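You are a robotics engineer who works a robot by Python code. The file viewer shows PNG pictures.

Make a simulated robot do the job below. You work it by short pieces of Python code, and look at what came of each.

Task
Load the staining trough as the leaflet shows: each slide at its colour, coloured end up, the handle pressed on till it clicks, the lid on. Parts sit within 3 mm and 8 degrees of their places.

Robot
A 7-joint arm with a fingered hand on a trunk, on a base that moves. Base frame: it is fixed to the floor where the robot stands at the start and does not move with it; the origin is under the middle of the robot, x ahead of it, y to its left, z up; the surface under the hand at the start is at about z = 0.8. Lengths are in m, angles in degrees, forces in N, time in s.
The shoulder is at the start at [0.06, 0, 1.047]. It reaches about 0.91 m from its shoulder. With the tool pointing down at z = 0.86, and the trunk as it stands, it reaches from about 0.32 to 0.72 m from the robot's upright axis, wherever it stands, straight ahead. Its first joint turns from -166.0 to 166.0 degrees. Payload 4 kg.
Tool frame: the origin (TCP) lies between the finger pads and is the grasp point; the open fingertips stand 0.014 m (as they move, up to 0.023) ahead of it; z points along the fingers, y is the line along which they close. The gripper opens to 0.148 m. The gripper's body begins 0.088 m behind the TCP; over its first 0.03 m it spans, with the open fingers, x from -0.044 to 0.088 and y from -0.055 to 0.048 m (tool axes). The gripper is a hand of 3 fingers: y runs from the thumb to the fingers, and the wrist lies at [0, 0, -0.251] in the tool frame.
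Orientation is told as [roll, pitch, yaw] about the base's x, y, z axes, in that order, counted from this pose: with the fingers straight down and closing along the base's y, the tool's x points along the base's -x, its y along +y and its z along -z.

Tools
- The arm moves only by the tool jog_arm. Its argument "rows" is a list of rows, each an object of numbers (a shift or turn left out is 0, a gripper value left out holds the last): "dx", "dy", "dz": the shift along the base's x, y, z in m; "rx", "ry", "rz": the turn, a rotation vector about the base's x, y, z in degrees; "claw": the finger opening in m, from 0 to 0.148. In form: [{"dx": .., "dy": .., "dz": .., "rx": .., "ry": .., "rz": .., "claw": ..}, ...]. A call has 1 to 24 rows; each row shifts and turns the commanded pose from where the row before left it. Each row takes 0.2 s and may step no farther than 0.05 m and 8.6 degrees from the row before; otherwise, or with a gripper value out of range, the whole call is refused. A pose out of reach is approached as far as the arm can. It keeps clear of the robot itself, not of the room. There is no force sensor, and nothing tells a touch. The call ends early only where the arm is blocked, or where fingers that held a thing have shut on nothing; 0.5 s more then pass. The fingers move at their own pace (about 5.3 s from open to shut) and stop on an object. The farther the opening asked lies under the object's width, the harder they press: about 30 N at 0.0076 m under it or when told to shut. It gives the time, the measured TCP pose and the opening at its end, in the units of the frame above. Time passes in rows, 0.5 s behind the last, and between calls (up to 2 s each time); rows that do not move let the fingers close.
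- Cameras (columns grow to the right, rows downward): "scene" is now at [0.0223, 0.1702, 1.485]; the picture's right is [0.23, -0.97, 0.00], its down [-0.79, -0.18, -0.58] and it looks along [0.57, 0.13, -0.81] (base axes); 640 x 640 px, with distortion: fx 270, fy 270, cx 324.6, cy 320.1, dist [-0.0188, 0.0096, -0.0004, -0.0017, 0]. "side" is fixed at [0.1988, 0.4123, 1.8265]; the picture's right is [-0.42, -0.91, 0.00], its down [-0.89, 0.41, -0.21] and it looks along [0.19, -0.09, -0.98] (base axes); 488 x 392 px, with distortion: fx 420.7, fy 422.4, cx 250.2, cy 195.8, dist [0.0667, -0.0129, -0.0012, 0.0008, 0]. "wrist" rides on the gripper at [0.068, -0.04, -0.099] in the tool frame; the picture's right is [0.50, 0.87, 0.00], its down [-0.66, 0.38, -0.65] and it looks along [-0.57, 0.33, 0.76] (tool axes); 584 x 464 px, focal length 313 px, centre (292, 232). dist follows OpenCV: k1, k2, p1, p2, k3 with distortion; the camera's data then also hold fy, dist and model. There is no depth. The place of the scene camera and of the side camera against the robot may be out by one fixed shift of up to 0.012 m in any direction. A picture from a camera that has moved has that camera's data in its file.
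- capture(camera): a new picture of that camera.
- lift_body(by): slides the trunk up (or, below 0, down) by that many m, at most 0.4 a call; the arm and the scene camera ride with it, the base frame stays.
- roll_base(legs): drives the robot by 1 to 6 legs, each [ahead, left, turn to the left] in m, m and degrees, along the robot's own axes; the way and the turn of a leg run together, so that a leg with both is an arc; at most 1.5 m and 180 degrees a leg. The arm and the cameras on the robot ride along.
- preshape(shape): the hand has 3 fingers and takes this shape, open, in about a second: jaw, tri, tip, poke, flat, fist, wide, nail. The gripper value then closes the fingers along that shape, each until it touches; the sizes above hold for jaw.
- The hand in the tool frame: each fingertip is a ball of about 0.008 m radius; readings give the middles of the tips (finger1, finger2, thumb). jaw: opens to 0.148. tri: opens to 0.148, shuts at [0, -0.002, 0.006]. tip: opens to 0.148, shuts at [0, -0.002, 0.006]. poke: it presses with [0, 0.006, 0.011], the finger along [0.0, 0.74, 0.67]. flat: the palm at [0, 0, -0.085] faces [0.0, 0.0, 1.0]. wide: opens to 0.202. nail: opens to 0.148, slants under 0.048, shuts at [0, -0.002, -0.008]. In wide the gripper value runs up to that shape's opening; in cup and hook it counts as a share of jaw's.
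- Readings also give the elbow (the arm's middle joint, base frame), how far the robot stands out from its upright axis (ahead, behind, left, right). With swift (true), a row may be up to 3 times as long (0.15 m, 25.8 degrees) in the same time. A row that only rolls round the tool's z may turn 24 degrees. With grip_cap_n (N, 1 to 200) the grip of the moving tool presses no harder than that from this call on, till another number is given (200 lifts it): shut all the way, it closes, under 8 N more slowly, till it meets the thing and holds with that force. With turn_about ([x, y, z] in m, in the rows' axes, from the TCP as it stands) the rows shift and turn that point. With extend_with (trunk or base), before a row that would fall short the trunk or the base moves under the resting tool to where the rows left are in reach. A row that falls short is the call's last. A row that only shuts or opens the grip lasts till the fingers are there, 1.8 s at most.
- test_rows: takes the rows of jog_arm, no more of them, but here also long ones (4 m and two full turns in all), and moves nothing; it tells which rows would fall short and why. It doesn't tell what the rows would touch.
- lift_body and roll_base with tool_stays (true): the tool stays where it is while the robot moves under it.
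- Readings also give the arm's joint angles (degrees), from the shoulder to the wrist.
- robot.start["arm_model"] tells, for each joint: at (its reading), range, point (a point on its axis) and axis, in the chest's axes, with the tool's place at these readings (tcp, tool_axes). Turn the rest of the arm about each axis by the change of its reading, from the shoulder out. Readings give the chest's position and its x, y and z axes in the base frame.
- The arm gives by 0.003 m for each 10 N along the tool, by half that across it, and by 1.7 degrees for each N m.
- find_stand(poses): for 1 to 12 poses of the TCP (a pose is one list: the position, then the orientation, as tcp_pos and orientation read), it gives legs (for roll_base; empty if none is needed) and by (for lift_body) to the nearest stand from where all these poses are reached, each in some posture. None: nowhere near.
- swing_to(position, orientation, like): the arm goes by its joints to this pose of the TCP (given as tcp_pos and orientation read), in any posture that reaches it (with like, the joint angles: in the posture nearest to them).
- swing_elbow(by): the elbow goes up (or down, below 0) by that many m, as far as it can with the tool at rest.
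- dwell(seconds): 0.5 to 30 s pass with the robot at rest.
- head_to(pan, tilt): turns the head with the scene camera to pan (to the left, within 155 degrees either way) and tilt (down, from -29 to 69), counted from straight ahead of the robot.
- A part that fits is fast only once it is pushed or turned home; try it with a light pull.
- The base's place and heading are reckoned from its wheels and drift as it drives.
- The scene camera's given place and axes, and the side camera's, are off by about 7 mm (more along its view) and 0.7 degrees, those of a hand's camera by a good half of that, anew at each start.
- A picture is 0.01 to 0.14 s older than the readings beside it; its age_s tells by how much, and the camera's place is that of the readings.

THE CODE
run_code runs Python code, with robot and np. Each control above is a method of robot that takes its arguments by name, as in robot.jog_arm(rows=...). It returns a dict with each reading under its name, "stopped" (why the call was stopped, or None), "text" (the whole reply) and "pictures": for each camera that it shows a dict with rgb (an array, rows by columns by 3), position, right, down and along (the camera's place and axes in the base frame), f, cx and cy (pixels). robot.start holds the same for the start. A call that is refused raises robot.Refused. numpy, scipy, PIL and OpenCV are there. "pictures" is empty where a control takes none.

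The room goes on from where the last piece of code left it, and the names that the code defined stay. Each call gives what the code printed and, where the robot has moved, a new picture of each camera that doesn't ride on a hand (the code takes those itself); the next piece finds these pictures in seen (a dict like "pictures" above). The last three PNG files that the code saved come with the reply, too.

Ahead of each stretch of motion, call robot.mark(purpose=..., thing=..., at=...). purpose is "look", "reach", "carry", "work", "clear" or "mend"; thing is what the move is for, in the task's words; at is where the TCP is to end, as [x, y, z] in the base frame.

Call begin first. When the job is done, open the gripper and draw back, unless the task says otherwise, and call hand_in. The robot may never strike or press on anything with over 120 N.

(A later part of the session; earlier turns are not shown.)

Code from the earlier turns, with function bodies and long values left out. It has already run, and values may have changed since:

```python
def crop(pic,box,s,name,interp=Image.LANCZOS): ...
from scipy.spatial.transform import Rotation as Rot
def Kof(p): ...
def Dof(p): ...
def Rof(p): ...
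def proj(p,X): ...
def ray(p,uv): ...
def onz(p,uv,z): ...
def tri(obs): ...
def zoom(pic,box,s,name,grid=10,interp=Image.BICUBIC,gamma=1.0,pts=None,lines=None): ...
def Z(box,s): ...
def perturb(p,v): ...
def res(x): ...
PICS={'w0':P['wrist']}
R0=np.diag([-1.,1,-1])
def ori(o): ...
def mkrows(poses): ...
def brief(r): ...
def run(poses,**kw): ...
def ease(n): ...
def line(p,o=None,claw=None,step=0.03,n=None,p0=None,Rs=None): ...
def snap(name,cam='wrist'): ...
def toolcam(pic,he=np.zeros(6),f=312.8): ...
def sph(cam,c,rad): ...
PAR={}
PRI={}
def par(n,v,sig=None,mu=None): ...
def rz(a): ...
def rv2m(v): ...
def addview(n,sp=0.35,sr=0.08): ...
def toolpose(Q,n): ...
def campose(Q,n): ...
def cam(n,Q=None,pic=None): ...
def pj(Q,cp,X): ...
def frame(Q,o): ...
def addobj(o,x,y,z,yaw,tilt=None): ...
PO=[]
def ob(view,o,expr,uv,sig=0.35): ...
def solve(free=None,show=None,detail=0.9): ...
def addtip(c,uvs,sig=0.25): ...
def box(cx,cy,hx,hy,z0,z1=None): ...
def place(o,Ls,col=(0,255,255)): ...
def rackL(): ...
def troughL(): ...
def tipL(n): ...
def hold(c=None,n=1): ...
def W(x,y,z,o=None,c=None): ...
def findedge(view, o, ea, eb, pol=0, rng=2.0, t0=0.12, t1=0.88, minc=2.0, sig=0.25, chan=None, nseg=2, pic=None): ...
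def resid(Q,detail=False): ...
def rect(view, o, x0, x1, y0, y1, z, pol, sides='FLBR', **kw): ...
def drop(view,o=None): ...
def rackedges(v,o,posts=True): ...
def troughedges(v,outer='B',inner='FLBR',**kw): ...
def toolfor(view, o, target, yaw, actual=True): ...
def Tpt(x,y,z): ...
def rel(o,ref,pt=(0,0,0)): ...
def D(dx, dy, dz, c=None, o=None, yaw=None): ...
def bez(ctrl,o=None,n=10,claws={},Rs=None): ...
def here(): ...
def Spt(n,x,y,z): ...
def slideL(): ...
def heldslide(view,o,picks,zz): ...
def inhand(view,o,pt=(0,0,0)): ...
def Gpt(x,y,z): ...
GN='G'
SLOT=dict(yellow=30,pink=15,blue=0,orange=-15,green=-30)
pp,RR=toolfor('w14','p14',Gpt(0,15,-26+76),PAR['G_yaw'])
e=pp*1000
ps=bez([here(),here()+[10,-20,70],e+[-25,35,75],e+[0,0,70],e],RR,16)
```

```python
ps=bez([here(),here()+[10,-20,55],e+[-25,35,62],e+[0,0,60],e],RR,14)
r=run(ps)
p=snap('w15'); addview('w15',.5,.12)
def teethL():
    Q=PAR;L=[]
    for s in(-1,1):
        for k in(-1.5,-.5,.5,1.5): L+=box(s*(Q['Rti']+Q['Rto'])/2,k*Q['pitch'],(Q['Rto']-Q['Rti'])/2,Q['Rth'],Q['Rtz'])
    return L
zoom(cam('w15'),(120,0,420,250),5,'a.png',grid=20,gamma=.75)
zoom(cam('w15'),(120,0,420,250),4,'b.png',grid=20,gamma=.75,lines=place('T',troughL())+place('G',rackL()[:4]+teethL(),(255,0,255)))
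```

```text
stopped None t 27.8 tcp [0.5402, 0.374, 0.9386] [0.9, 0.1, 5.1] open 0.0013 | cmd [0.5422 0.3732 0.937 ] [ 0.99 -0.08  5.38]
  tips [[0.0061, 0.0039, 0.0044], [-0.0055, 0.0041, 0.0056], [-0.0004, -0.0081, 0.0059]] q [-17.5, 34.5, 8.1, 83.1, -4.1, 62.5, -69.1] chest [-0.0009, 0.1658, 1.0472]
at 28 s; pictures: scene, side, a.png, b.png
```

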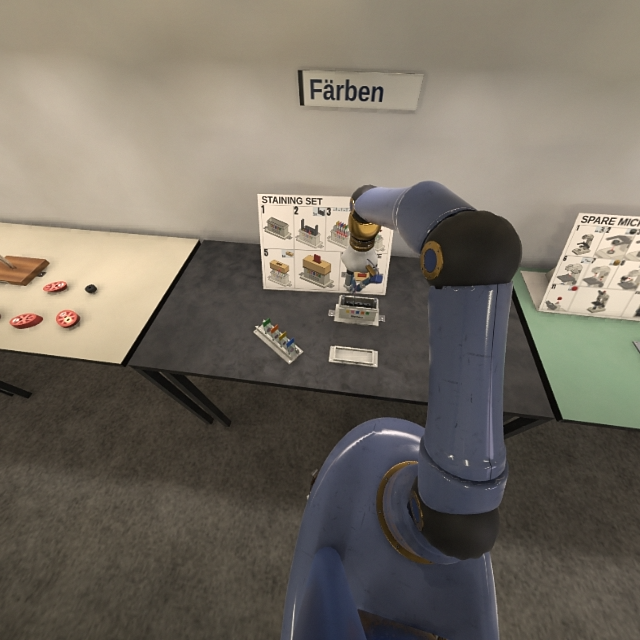

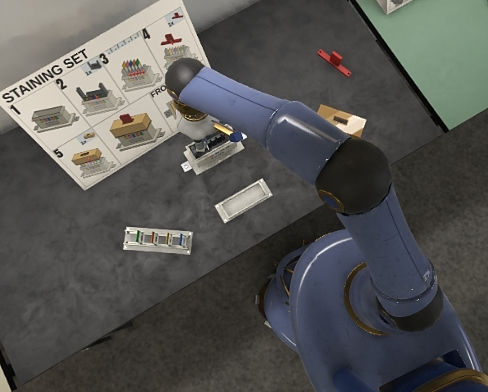

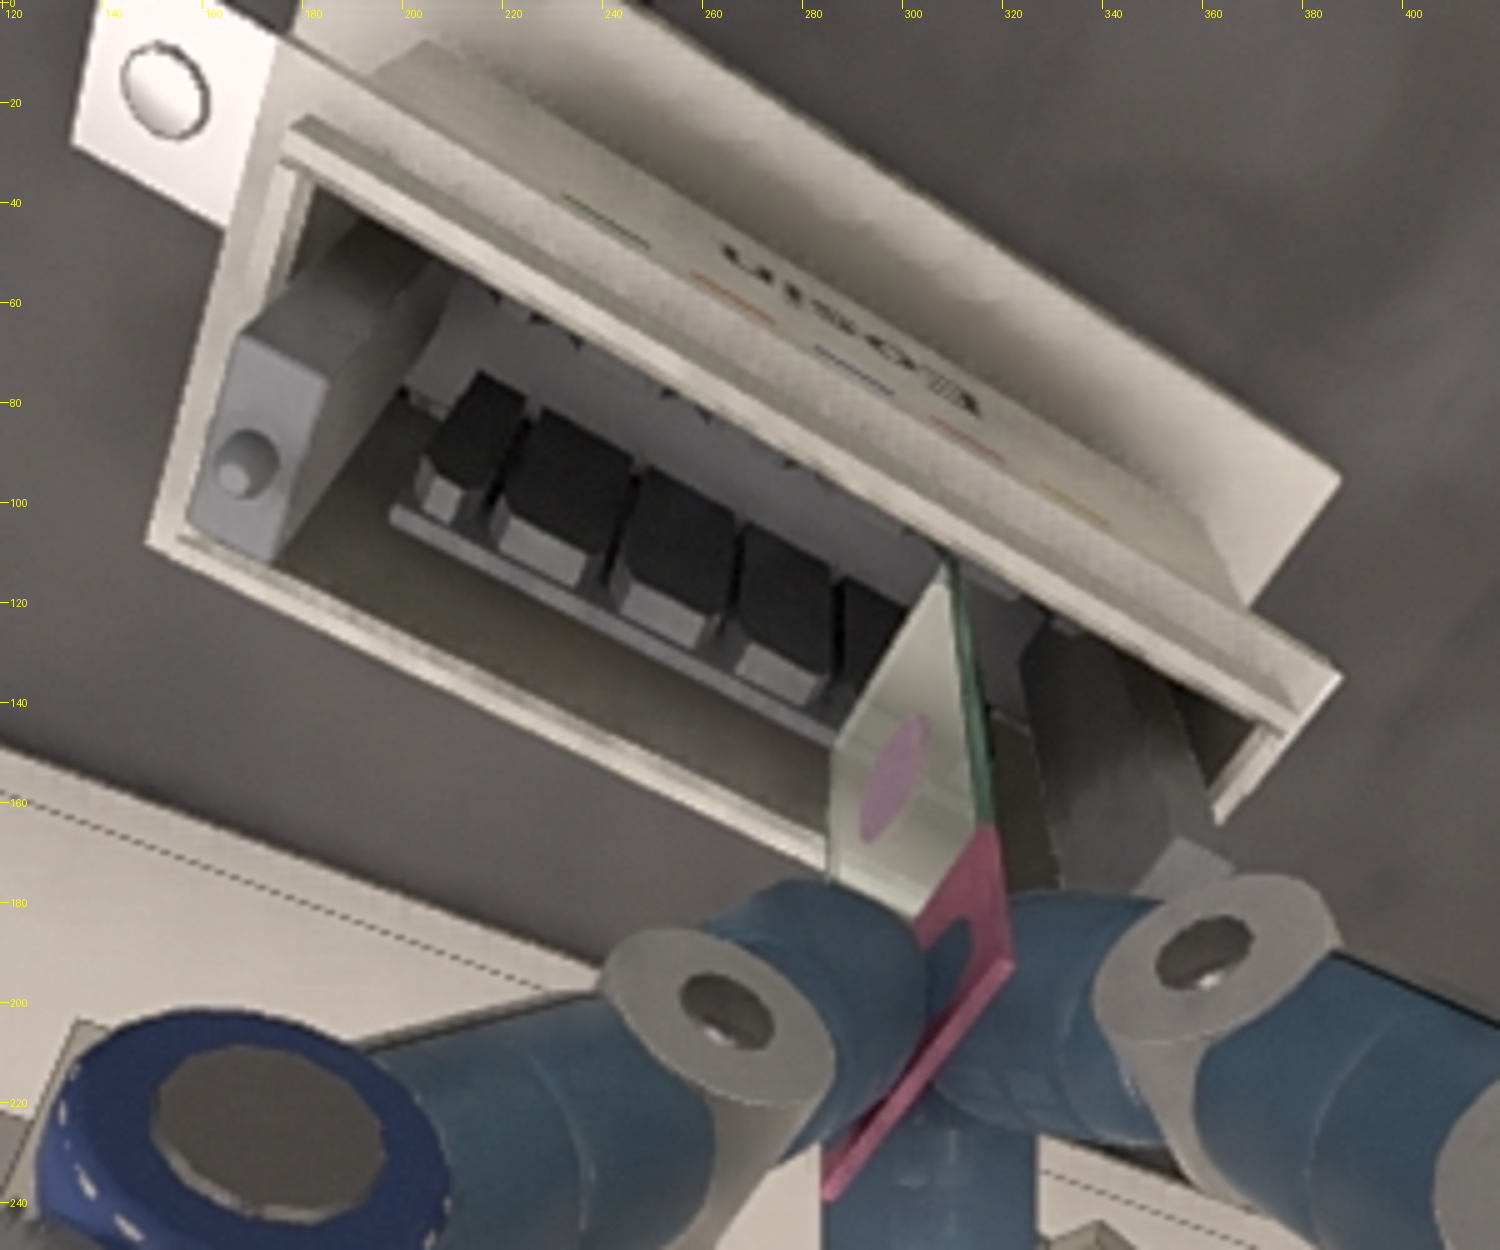

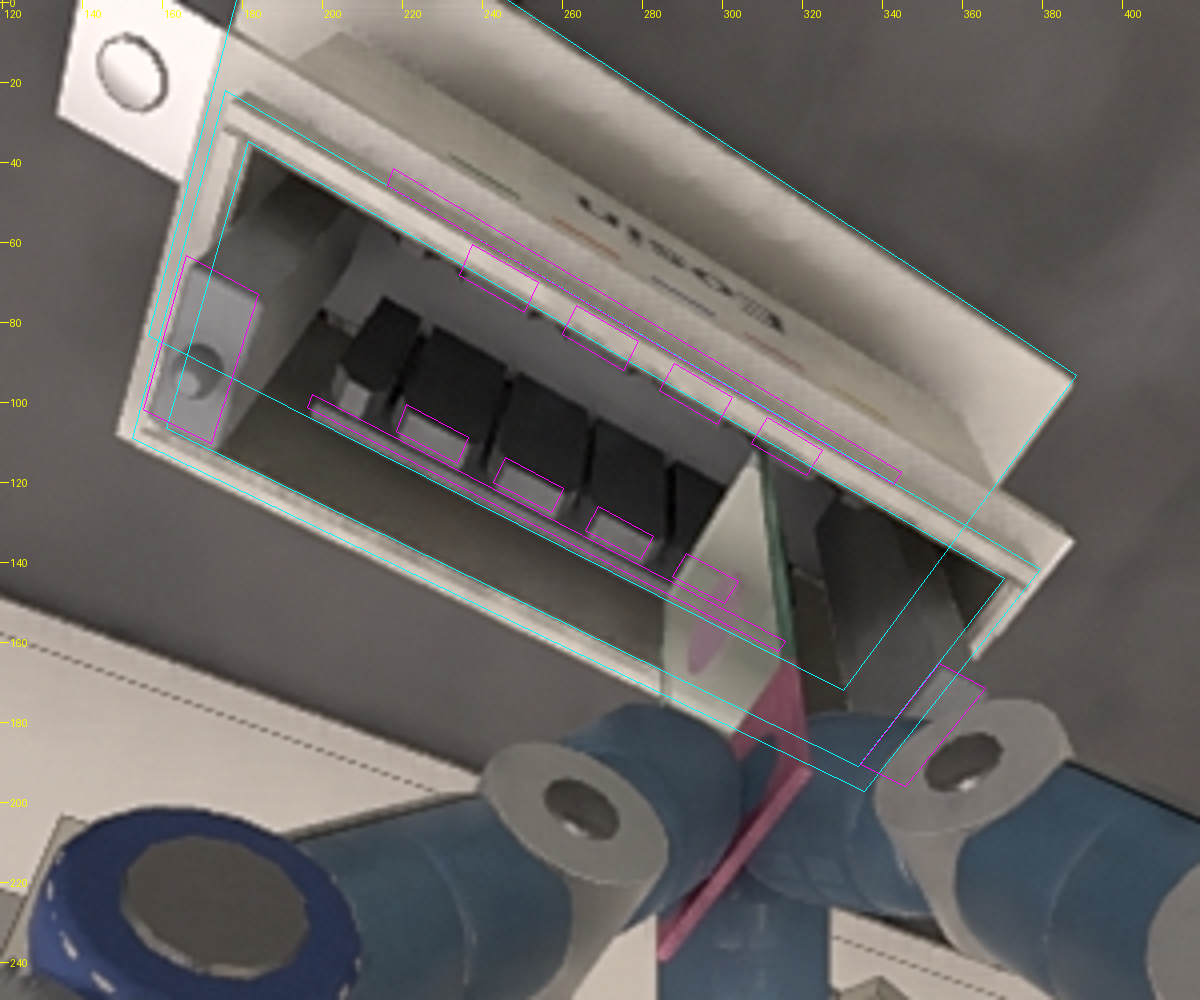

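```python
a=Z((120,0),5)
for ex,q in [('-Tbw,Tbl,Tbz',(1342,479)),('-Tfw,Tfl,Tfz',(1343,677)),('Tfw,-Tfl,Tfz',(143,543)),('-Tfw,-Tfl,Tfz',(279,37)),('Tew,-Tel,Tez',(71,143)),('-Tw,-Tl,Tbz',(426,39)),('-Tw,Tl,Tbz',(1201,514))]: ob('w15','T',ex,a(*q),.4)
for ex,q in [('-Rpw,-Rpo,0',(238,332)),('-Rpw,-Rpi,0',(329,378)),('Rpw,-Rpo,0',(185,524)),('Rpw,-Rpi,0',(273,566)),('-Rpw,Rpi,0',(1181,836)),('-Rpw,Rpo,0',(1235,867)),('Rwo,-Rwl,Rwz',(388,519))]: ob('w15','G',ex,a(*q),.4)
solve(['w15'],detail=1.2)
for k in(-1.5,-.5,.5): print(rect('w15','G','Rti','Rto',f'{k}*pitch-Rth',f'{k}*pitch+Rth','Rtz',1,nseg=1))
print(findedge('w15','T','Tfw,-Tfl,Tfz','Tfw,15,Tfz',pol=1),findedge('w15','T','-Tbw,Tbl,Tbz','-Tbw,-20,Tbz',pol=1))
heldslide('w15','p15',[(1009,960),(826,1198),(986,823),(949,557),(833,747),(894,778)],a)
PO[:]=[e for e in PO if not(e[0]=='w14' and e[2]=='Sw,0,-Sh')]
solve(show=['he','f','T_','G_','w15','p15'])
print(inhand('w15','p15'),inhand('w15','p15',(0,0,-76)))
print('bottom',rel('p15','G',(0,0,-76)),'top',rel('p15','G'))
```

```text
cost 206.9 n 1043
  res w6 K -Rpw,Rpi,0 [-1.3 -0.1]
  res w14 p14 Sw,0,-Sh [-0.7  1.7]
w15_0=-0.25±0.16; w15_1=-0.82±0.12; w15_2=-0.25±0.20; w15_3=0.04±0.07; w15_4=0.18±0.09; w15_5=-0.03±0.06
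[1, 1, 1, 1]
[1, 1, 1, 1]
[1, 1, 1, 1]
2 2
cost 202.2 n 1075
  res w1 T -Tw,-Tl,Tbz [-0.3 -1. ]
  res w6 K -Rpw,Rpi,0 [-1.3 -0.2]
  res w15 T -Tw,Tl,Tbz [0.4 1. ]
he0=-4.04±0.22; he1=-0.51±0.38; he2=7.72±0.67; he3=-0.28±0.06; he4=-0.29±0.07; he5=0.05±0.07; f=313.03±0.49; T_x=544.31±0.42; T_y=357.82±0.28; T_z=868.76±0.73; T_yaw=5.61±0.09; G_x=543.03±0.42; G_y=357.14±0.28; G_z=887.78±0.74; G_yaw=5.43±0.11; w15_0=-0.27±0.27; w15_1=-0.60±0.29; w15_2=-0.21±0.28; w15_3=0.04±0.08; w15_4=0.14±0.09; w15_5=-0.03±0.07; p15_x=540.92±0.59; p15_y=372.10±0.46; p15_z=937.29±1.02; p15_yaw=5.18±0.39; p15_rx=0.15±0.21; p15_ry=0.32±0.23
(array([-0.34, -1.07,  0.15]), array([-0.86,  0.16, -0.03])) (array([ -0.55,  -2.21, -75.84]), array([-0.86,  0.16, -0.03]))
bottom (array([ -1.11,  15.29, -26.49]), array([ 0.15,  0.32, -0.24])) top (array([-0.69, 15.09, 49.51]), array([ 0.15,  0.32, -0.24]))
at 28 s; pictures: none, as the robot has not moved
```

```python
r=run([D(.8,-.25,-4),D(.8,-.25,-10),D(.8,-.25,-16),D(.8,-.25,-23)])
p=snap('w16')
zoom(p,(200,60,400,250),5,'a.png',grid=20,gamma=.75)
```

```text
stopped None t 28.9 tcp [0.5427, 0.3743, 0.9149] [0.9, 0.2, 5.1] open 0.0013 | cmd [0.543 0.373 0.914] [ 0.99 -0.08  5.38]
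  tips [[0.0061, 0.0039, 0.0044], [-0.0055, 0.0041, 0.0056], [-0.0004, -0.0081, 0.0059]] q [-17.4, 36.3, 8.0, 84.3, -4.4, 59.6, -69.0] chest [-0.0008, 0.1659, 1.0472]
at 29 s; pictures: scene, side, a.png
```

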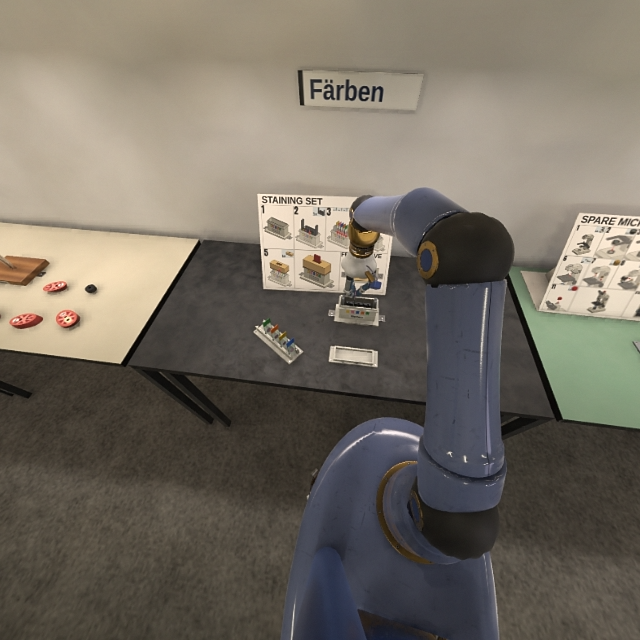

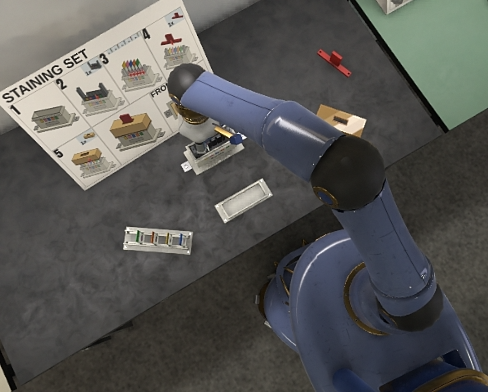

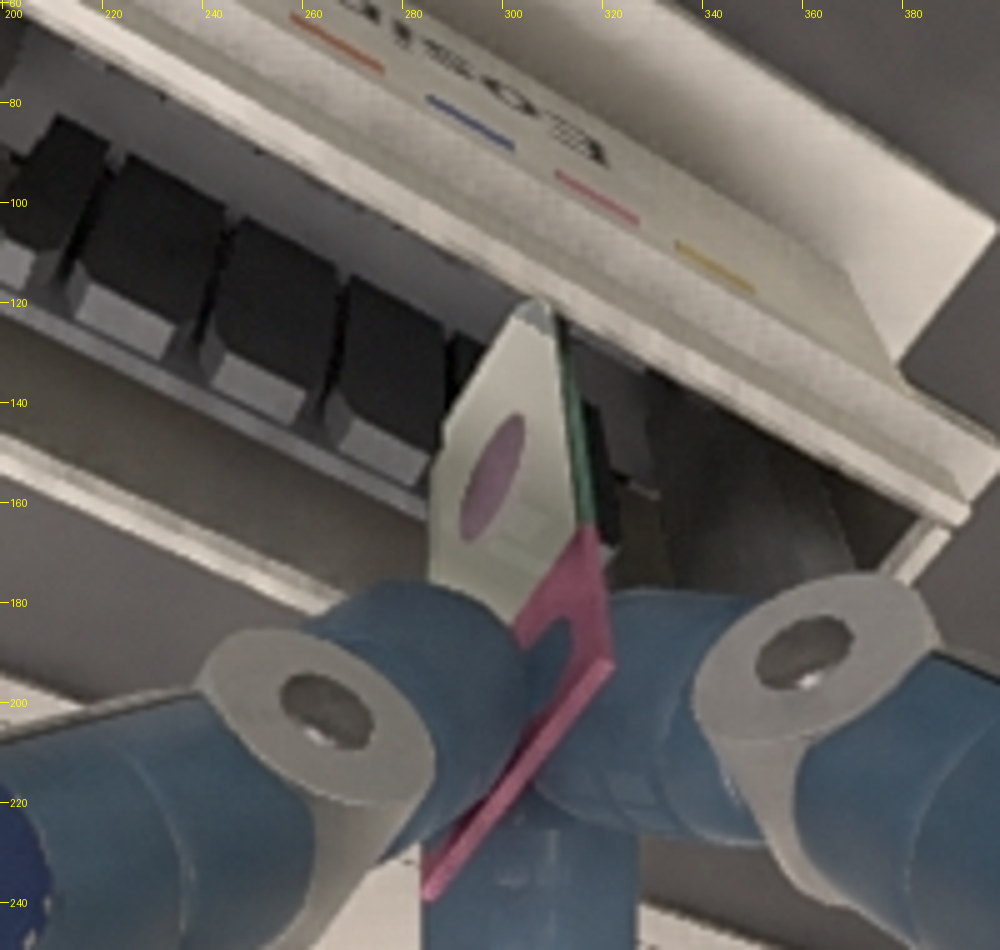

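```python
r=run([D(0,0,-8),D(0,0,-18),D(0,0,-25),D(0,0,-28.4)])
robot.mark(purpose='clear',thing='pink slide',at=[0.543,0.373,0.915])
r=run(hold(0.014,1))
p=snap('w17'); addview('w17',.5,.12)
zoom(cam('w17'),(60,0,460,300),3,'a.png',grid=20,gamma=.75,lines=tipL('w17'))
```

```text
stopped None t 30.2 tcp [0.5434, 0.3727, 0.8853] [0.9, -0.1, 5.5] open 0.0013 | cmd [0.543  0.373  0.8856] [ 0.99 -0.08  5.38]
  tips [[0.0061, 0.0039, 0.0044], [-0.0055, 0.0041, 0.0056], [-0.0004, -0.0081, 0.0059]] q [-17.4, 38.6, 8.0, 86.0, -5.0, 55.4, -69.1] chest [-0.001, 0.1658, 1.0472]
stopped None t 31.5 tcp [0.5433, 0.3731, 0.885] [0.9, -0.1, 5.5] open 0.0136 | cmd [0.543  0.373  0.8856] [ 0.99 -0.08  5.38]
  tips [[0.0119, 0.0082, 0.0059], [-0.0119, 0.007, 0.0057], [0.0004, -0.015, 0.0058]] q [-17.4, 38.6, 8.0, 86.0, -5.0, 55.4, -69.0] chest [-0.0009, 0.1658, 1.0472]
at 32 s; pictures: scene, side, a.png
```

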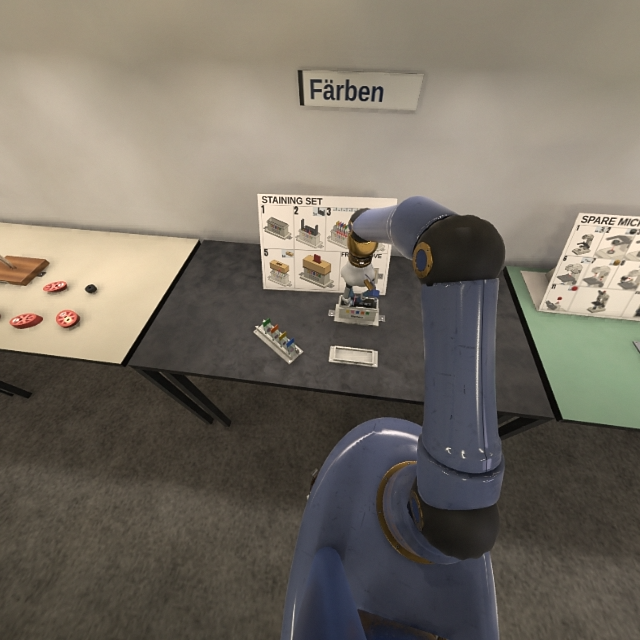

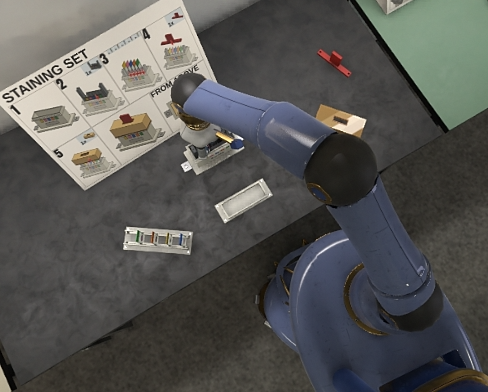

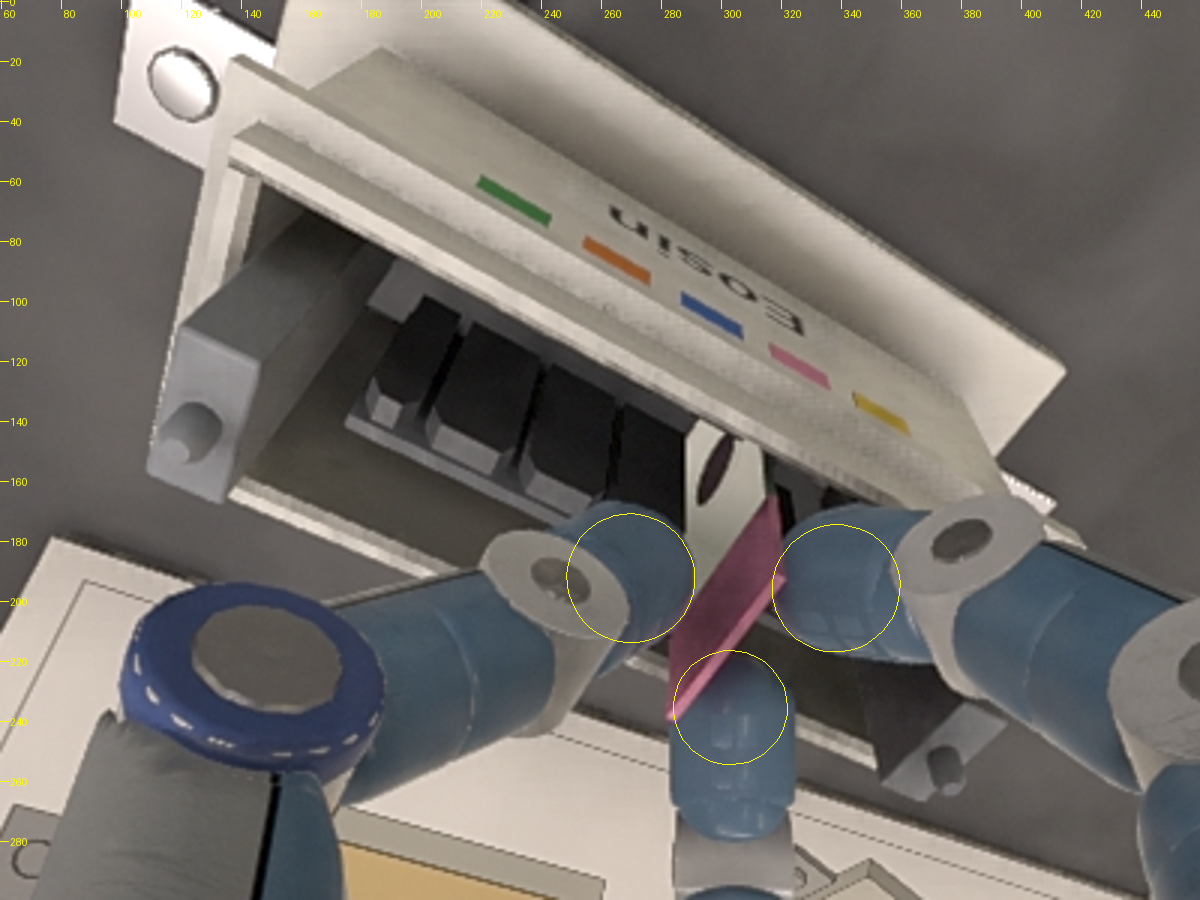

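```python
g=Spt('orange',0,3.2,-0.3); print(g)
robot.mark(purpose='reach',thing='orange slide',at=list(g/1000))
ps=[D(0,.8,3,0.020),D(0,1,12)]
s0=ps[-1][0]*1000
ps+=bez([s0,s0+[0,0,50],g+[0,0,75],g+[0,0,13]],-29.3,12)+[W(*(g+[0,0,4]),-29.3),W(*g,-29.3)]
print(np.array([q[0]*1000 for q in ps]).round(0).tolist())
r=run(ps)
p=snap('w18'); addview('w18',.5,.12)
L=tipL('w18')
for n in ['orange','green','yellow','blue']: L+=place(n,slideL())
zoom(cam('w18'),(0,0,460,300),3,'a.png',grid=20,gamma=.8,lines=L)
```

```text
[392.80363381 575.06499916 880.93806071]
[[543.0, 374.0, 889.0], [543.0, 374.0, 898.0], [539.0, 379.0, 910.0], [530.0, 392.0, 921.0], [516.0, 410.0, 928.0], [501.0, 430.0, 933.0], [484.0, 453.0, 937.0], [467.0, 476.0, 938.0], [449.0, 499.0, 937.0], [433.0, 522.0, 934.0], [417.0, 542.0, 928.0], [404.0, 560.0, 920.0], [396.0, 571.0, 907.0], [393.0, 575.0, 894.0], [393.0, 575.0, 885.0], [393.0, 575.0, 881.0]]
stopped None t 35.1 tcp [0.3932, 0.5745, 0.8823] [0.0, 0.0, -29.2] open 0.0198 | cmd [0.3928 0.5751 0.8809] [  0.    0.  -29.3]
  tips [[0.0147, 0.0099, 0.0061], [-0.0155, 0.0088, 0.0065], [-0.0006, -0.0176, 0.0055]] q [-48.1, 39.1, 4.2, 85.4, -3.4, 55.6, -7.6] chest [-0.001, 0.1659, 1.0472]
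at 35 s; pictures: scene, side, a.png
```

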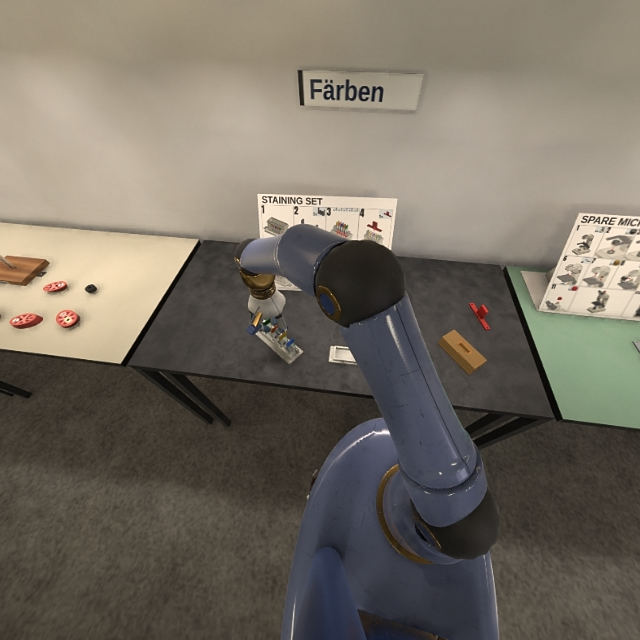

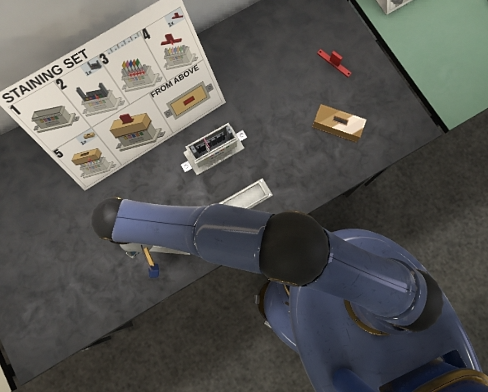

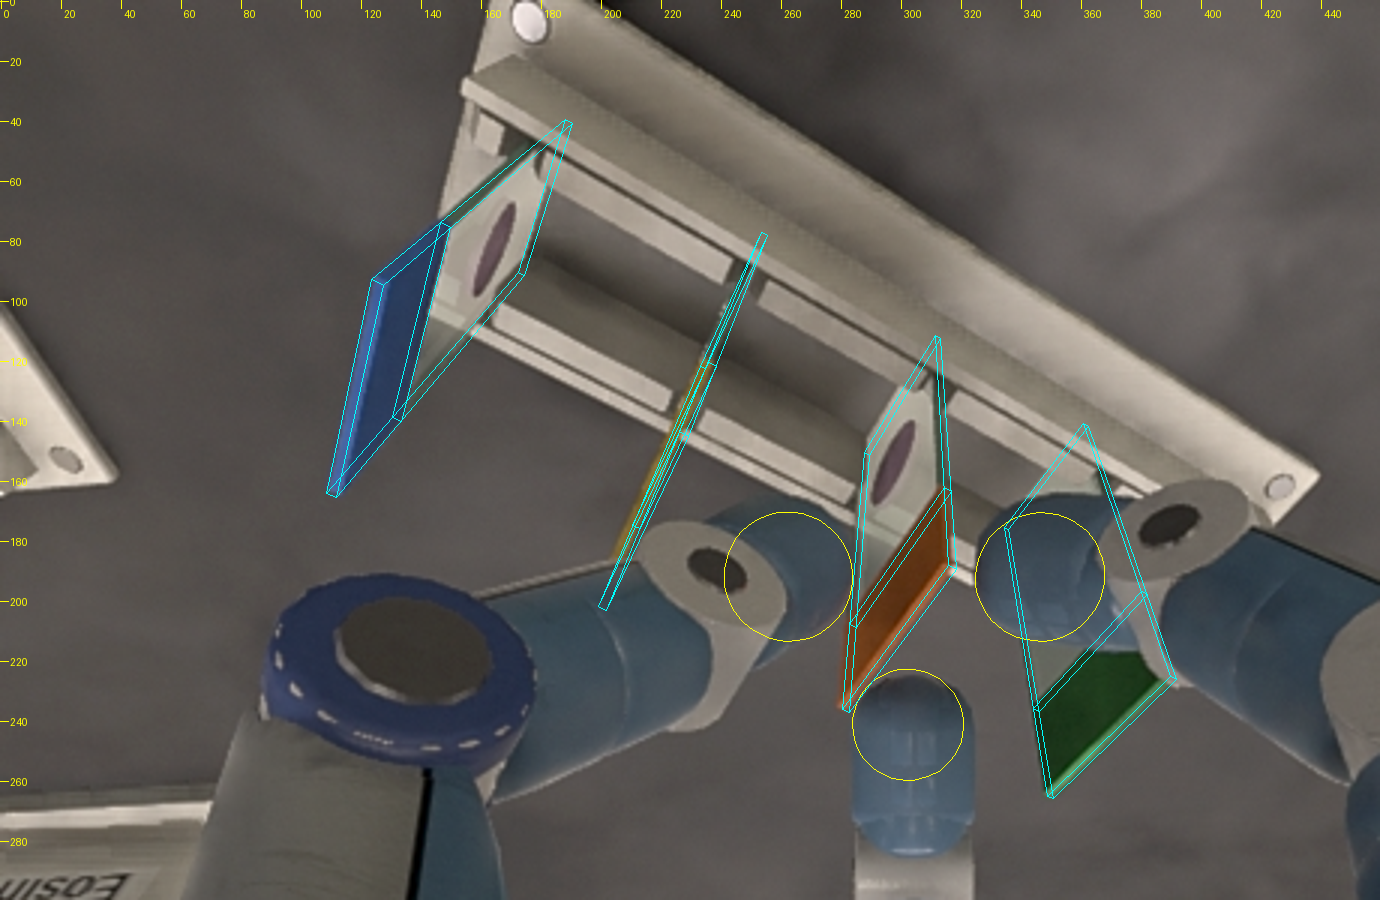

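```python
a=Z((0,0),3)
for n,ex,q in [('blue','Sw,0,0',(331,494)),('blue','-Sw,0,0',(378,279)),('blue','-Sw,0,-Sc',(446,220)),('blue','0,St,-Sp',(495,250)),('green','Sw,0,0',(1050,793)),('orange','Sw,0,0',(843,707)),('orange','-Sw,0,0',(951,564)),('orange','0,-St,-Sp',(893,463))]: ob('w18',n,ex,a(*q),.6)
r=run(hold(0.0,1),grip_cap_n=7)
p=snap('w19'); addview('w19',.5,.12)
zoom(cam('w19'),(180,60,420,280),4,'a.png',grid=20,gamma=.8)
```

```text
stopped None t 36.8 tcp [0.3932, 0.5744, 0.8824] [0.0, 0.0, -29.2] open 0.0003 | cmd [0.3928 0.5751 0.8809] [  0.    0.  -29.3]
  tips [[0.0069, 0.0054, 0.0061], [-0.0057, 0.0048, 0.0066], [0.0002, -0.0073, 0.0069]] q [-48.1, 39.1, 4.2, 85.4, -3.4, 55.6, -7.6] chest [-0.001, 0.1659, 1.0472]
at 37 s; pictures: scene, side, a.png
```

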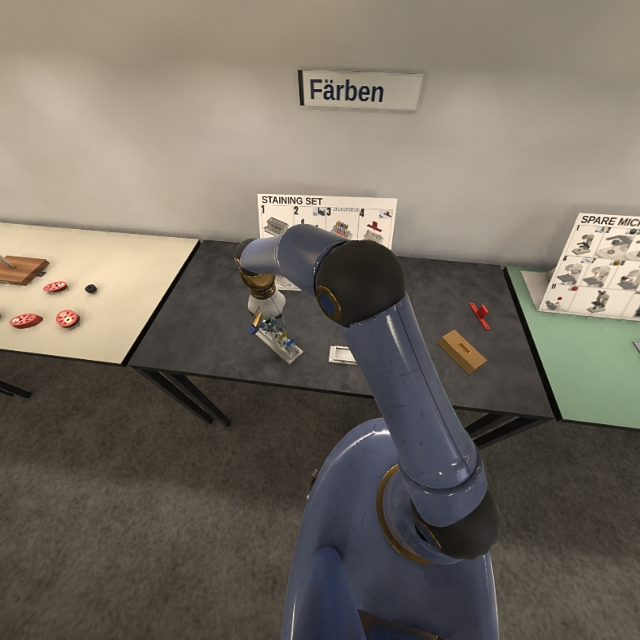

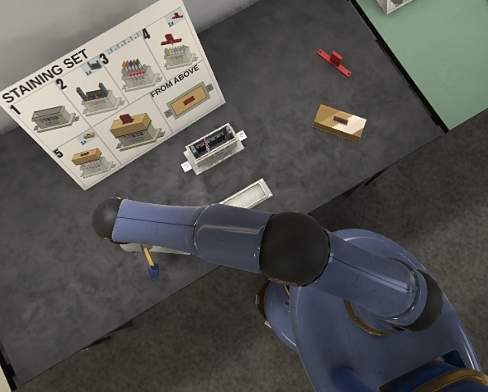

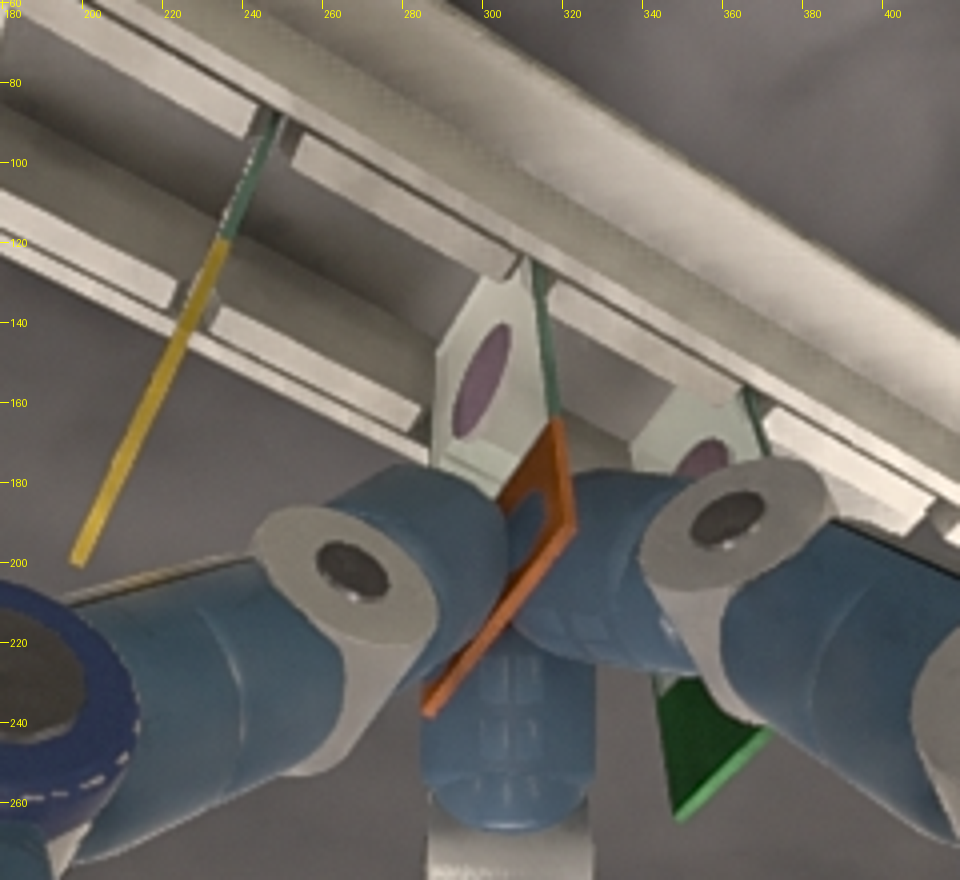

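```python
a=Z((180,60),4)
ob('w19','yellow','Sw,0,0',a(76,566),.5);ob('w19','yellow','-Sw,0,-Sc',a(225,237),.5);ob('w19','green','Sw,0,0',a(677,821),.5)
heldslide('w19','o19',[(571,527),(426,715),(555,419),None,None,(482,381)],a)
solve(['o19','w18','w19','blue','green','yellow'],show=['blue','green','yellow','w19'],detail=1.5); print(inhand('w19','o19'),inhand('w19','o19',(0,0,-76)))
def carry(view,o,col,zb=-26):
    pp,RR=toolfor(view,o,Gpt(0,SLOT[col],zb+76),PAR[GN+'_yaw']); e=pp*1000; print(e,RR.as_euler('xyz',degrees=True))
    robot.mark(purpose='carry',thing=col+' slide',at=[pp[0],pp[1],0.886 if col in('pink','orange') else 0.898])
    ps=[D(0,0,5),D(0,0,15),D(0,0,30)]; s0=ps[-1][0]*1000
    ps+=bez([s0,s0+[0,0,90],e+[-25,35,72],e+[0,0,72],e+[0,0,20]],RR,13)
    ps+=[W(*(e+[0,0,7]),RR),W(*e,RR)]
    print(np.array([q[0]*1000 for q in ps]).round(0).tolist())
    return ps
r=run(carry('w19','o19','orange'))
p=snap('w20'); addview('w20',.5,.12)
zoom(cam('w20'),(170,0,470,250),5,'a.png',grid=20,gamma=.75)
```

```text
cost 209.3 n 1129
blue_x=359.75±0.20; blue_y=515.81±0.24; blue_z=881.23±0.10; blue_yaw=-29.46±0.34; blue_rx=-0.95±0.31; blue_ry=0.05±0.22; yellow_x=374.68±0.11; yellow_y=542.79±0.10; yellow_z=881.24±0.09; yellow_yaw=-29.31±0.29; yellow_rx=1.16±0.18; yellow_ry=0.07±0.21; green_x=407.74±0.11; green_y=601.84±0.11; green_z=881.24±0.09; green_yaw=-29.43±0.35; green_rx=1.19±0.62; green_ry=-0.05±0.27; w19_0=0.62±0.23; w19_1=0.48±0.14; w19_2=-0.13±0.31; w19_3=-0.02±0.12; w19_4=-0.00±0.12; w19_5=0.05±0.11
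(array([-0.35, -0.59, -0.44]), array([-0.13,  0.45, -0.01])) (array([ -0.96,  -0.77, -76.44]), array([-0.13,  0.45, -0.01]))
[544.73972696 342.82736023 938.22539459] [ 0.13484575 -0.45469512  5.43826882]
[[393.0, 575.0, 886.0], [393.0, 575.0, 896.0], [393.0, 575.0, 911.0], [394.0, 573.0, 926.0], [400.0, 564.0, 944.0], [411.0, 547.0, 960.0], [424.0, 526.0, 972.0], [440.0, 502.0, 982.0], [456.0, 477.0, 990.0], [474.0, 450.0, 996.0], [491.0, 424.0, 999.0], [508.0, 398.0, 1000.0], [523.0, 375.0, 997.0], [536.0, 355.0, 989.0], [543.0, 345.0, 974.0], [545.0, 343.0, 958.0], [545.0, 343.0, 945.0], [545.0, 343.0, 938.0]]
stopped None t 41.0 tcp [0.5441, 0.344, 0.9379] [0.0, -0.5, 5.6] open 0.0003 | cmd [0.5447 0.3428 0.9382] [ 0.13 -0.45  5.44]
  tips [[0.0071, 0.0043, 0.0064], [-0.0062, 0.0038, 0.0061], [0.0002, -0.0073, 0.0069]] q [-16.2, 32.8, 5.7, 85.7, -3.6, 61.3, -72.9] chest [-0.001, 0.1658, 1.0471]
at 41 s; pictures: scene, side, a.png
```

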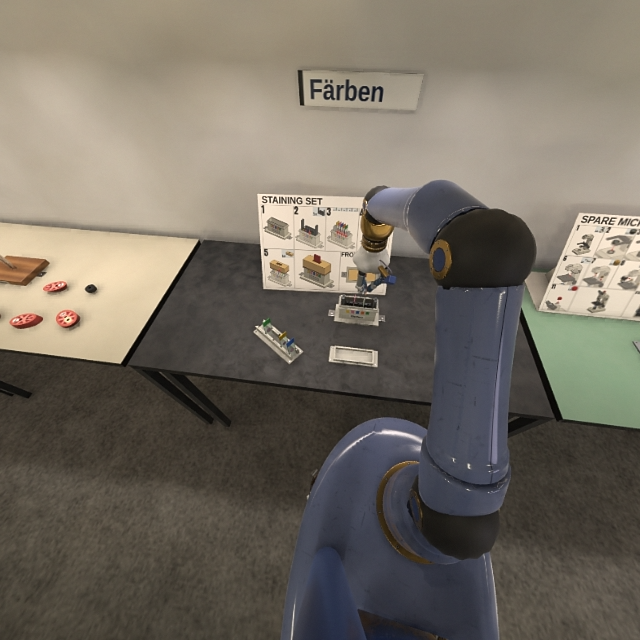

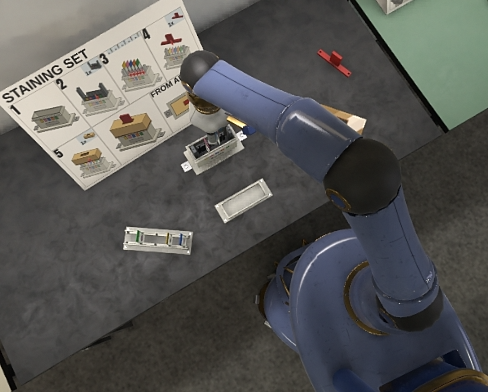

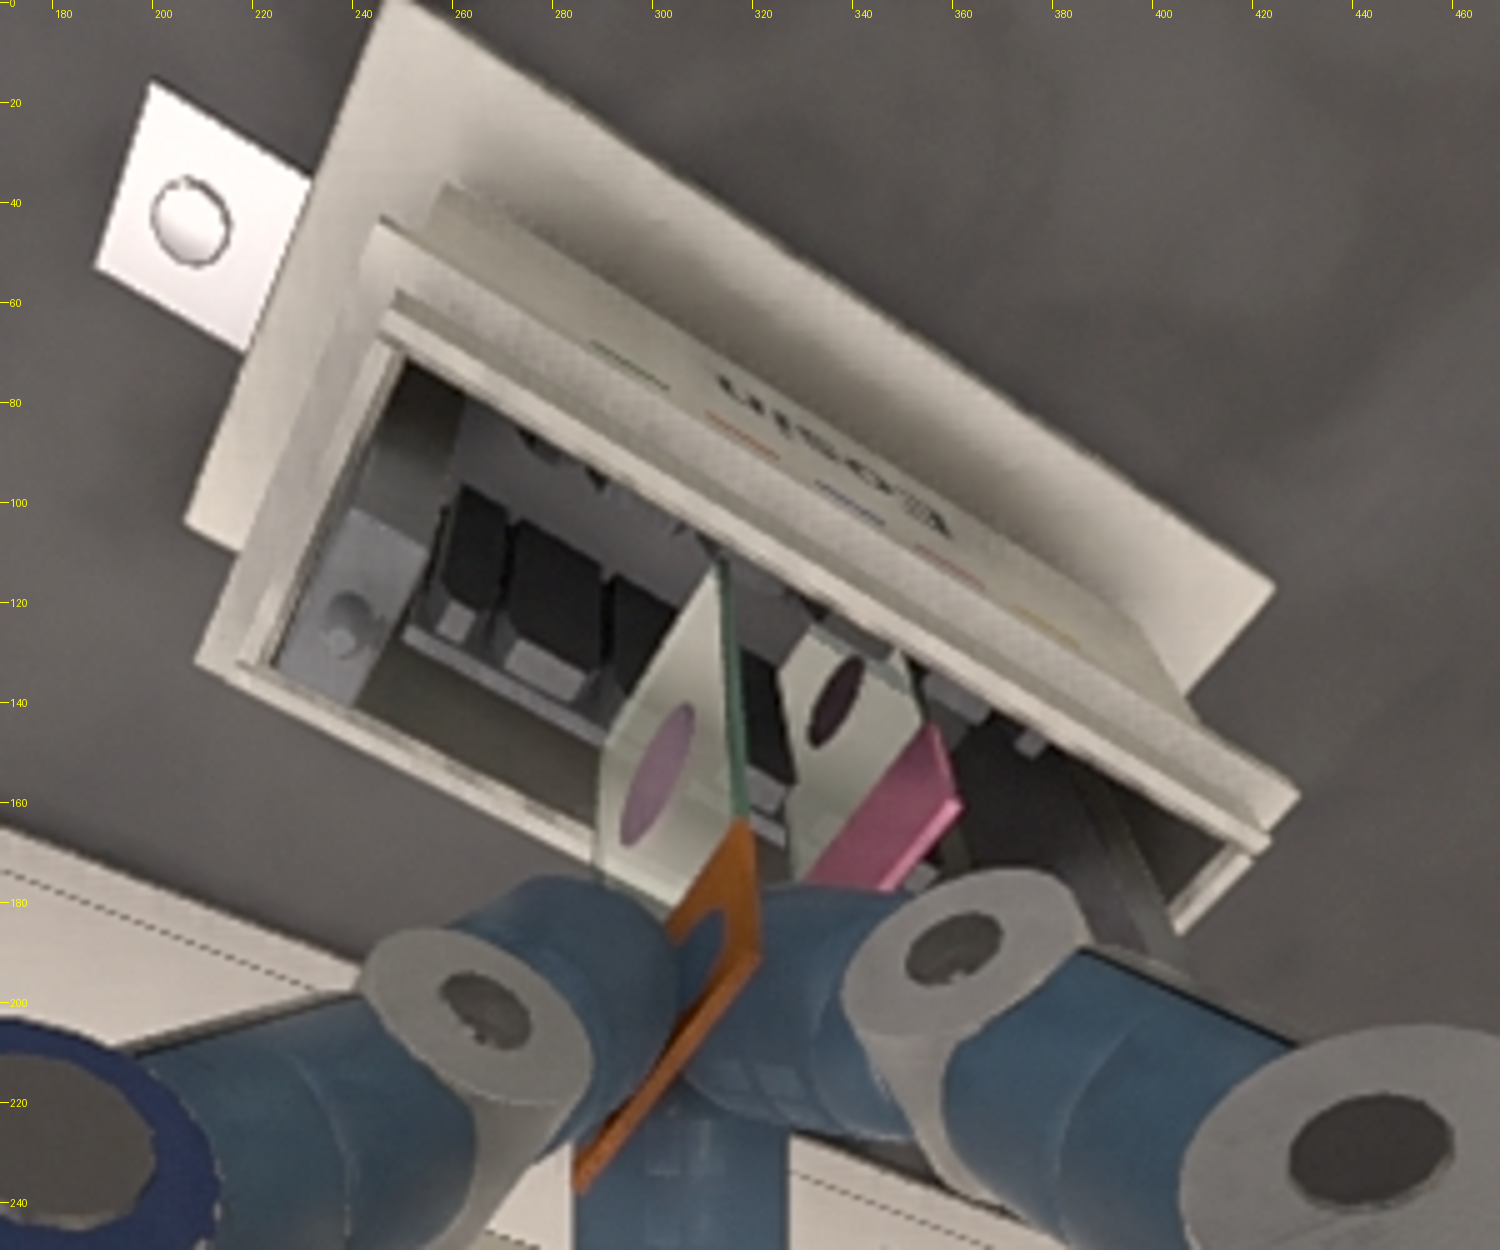

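```python
a=Z((170,0),5)
def newG(name):
    global GN
    addobj(name,*[PAR[GN+'_'+k] for k in['x','y','z','yaw']])
    for k,s in zip(['x','y','z','yaw'],[.7,.7,.1,.3]): PRI[name+'_'+k]=(PAR[GN+'_'+k],s)
    GN=name
newG('G2')
for ex,q in [('-Tbw,Tbl,Tbz',(1277,587)),('-Tfw,Tfl,Tfz',(1302,795)),('Tfw,-Tfl,Tfz',(192,661)),('-Tfw,-Tfl,Tfz',(377,222)),('Tew,-Tel,Tez',(94,266)),('-Tew,-Tel,Tez',(150,82)),('Tbw,-Tbl,Tbz',(182,522)),('-Tw,-Tl,Tbz',(446,181))]: ob('w20','T',ex,a(*q),.4)
for ex,q in [('-Rpw,-Rpo,0',(354,507)),('-Rpw,-Rpi,0',(431,549)),('Rpw,-Rpo,0',(277,668)),('Rpw,-Rpi,0',(353,706)),('Rwo,-Rwl,Rwz',(403,638))]: ob('w20',GN,ex,a(*q),.4)
heldslide('w20','o20',[(754,955),(579,1191),(742,819),(721,559),(605,746),(658,775)],a)
solve(['w20','o20',GN],detail=1.4)
print(rect('w20',GN,'Rti','Rto',f'-1.5*pitch-Rth',f'-1.5*pitch+Rth','Rtz',1,nseg=1))
solve(['w20','o20',GN],detail=1.4)
print(inhand('w20','o20'),inhand('w20','o20',(0,0,-76)),rel(GN,'T'))
print('bottom',rel('o20',GN,(0,0,-76)),'top',rel('o20',GN))
```

```text
cost 225.7 n 1183
w20_0=0.20±0.20; w20_1=-0.96±0.20; w20_2=0.20±0.27; w20_3=-0.02±0.09; w20_4=0.01±0.09; w20_5=0.12±0.07; G2_x=543.39±0.25; G2_y=357.14±0.16; G2_z=887.78±0.10; G2_yaw=5.29±0.25; o20_x=544.56±0.40; o20_y=341.65±0.36; o20_z=937.50±0.69; o20_yaw=6.43±0.36; o20_rx=0.92±0.18; o20_ry=0.48±0.21
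[1, 1, 1, 1]
cost 227.2 n 1187
w20_0=0.27±0.20; w20_1=-0.94±0.19; w20_2=0.20±0.26; w20_3=-0.03±0.08; w20_4=0.05±0.09; w20_5=0.14±0.07; G2_x=543.71±0.19; G2_y=357.17±0.14; G2_z=887.78±0.10; G2_yaw=5.04±0.23; o20_x=544.62±0.40; o20_y=341.67±0.35; o20_z=937.50±0.68; o20_yaw=6.44±0.36; o20_rx=0.91±0.18; o20_ry=0.53±0.21
(array([-0.14, -0.99, -0.9 ]), array([0.85, 0.95, 0.79])) (array([ -1.41,   0.13, -76.88]), array([0.85, 0.95, 0.79])) (array([-0.66, -0.59, 19.01]), array([ 0.  ,  0.  , -0.57]))
bottom (array([ -1.18, -14.32, -26.26]), array([0.9 , 0.54, 1.4 ])) top (array([ -0.45, -15.51,  49.72]), array([0.9 , 0.54, 1.4 ]))
at 41 s; pictures: none, as the robot has not moved
```

```python
def corr(view,o,target,yaw,gain=1.0):
    pp,RR=toolfor(view,o,target,yaw); t,R=toolpose(PAR,view)
    dR=RR*Rot.from_matrix(R@R0).inv(); dp=pp-t/1000
    dp=dp*np.array([gain,gain,1]); dR=Rot.from_rotvec(gain*dR.as_rotvec())
    c=PICS[view]['cmd']; print('corr',(dp*1000).round(2),dR.as_rotvec(degrees=True).round(2))
    return (c['p']+dp)*1000,dR*c['R']
e,RR=corr('w20','o20',Gpt(0,-15,-78+76),5.3,.85)
h=here()[2]-e[2]
r=run([W(*(e+[0,0,dz]),RR) for dz in [h-3,h-8,h-14,h-21,h-30,11,3.5,0]])
p=snap('w21')
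zoom(p,(180,60,420,280),4,'a.png',grid=20,gamma=.8)
```

```text
corr [  0.35   0.48 -51.74] [-0.72 -0.52 -0.97]
stopped None t 42.9 tcp [0.5465, 0.3429, 0.8856] [-0.9, -1.2, 4.7] open 0.0003 | cmd [0.5451 0.3433 0.8865] [-0.63 -0.91  4.48]
  tips [[0.0071, 0.0043, 0.0064], [-0.0062, 0.0038, 0.0061], [0.0002, -0.0073, 0.0069]] q [-17.2, 36.7, 4.9, 88.8, -5.1, 53.9, -70.6] chest [-0.0009, 0.1658, 1.0471]
at 43 s; pictures: scene, side, a.png
```

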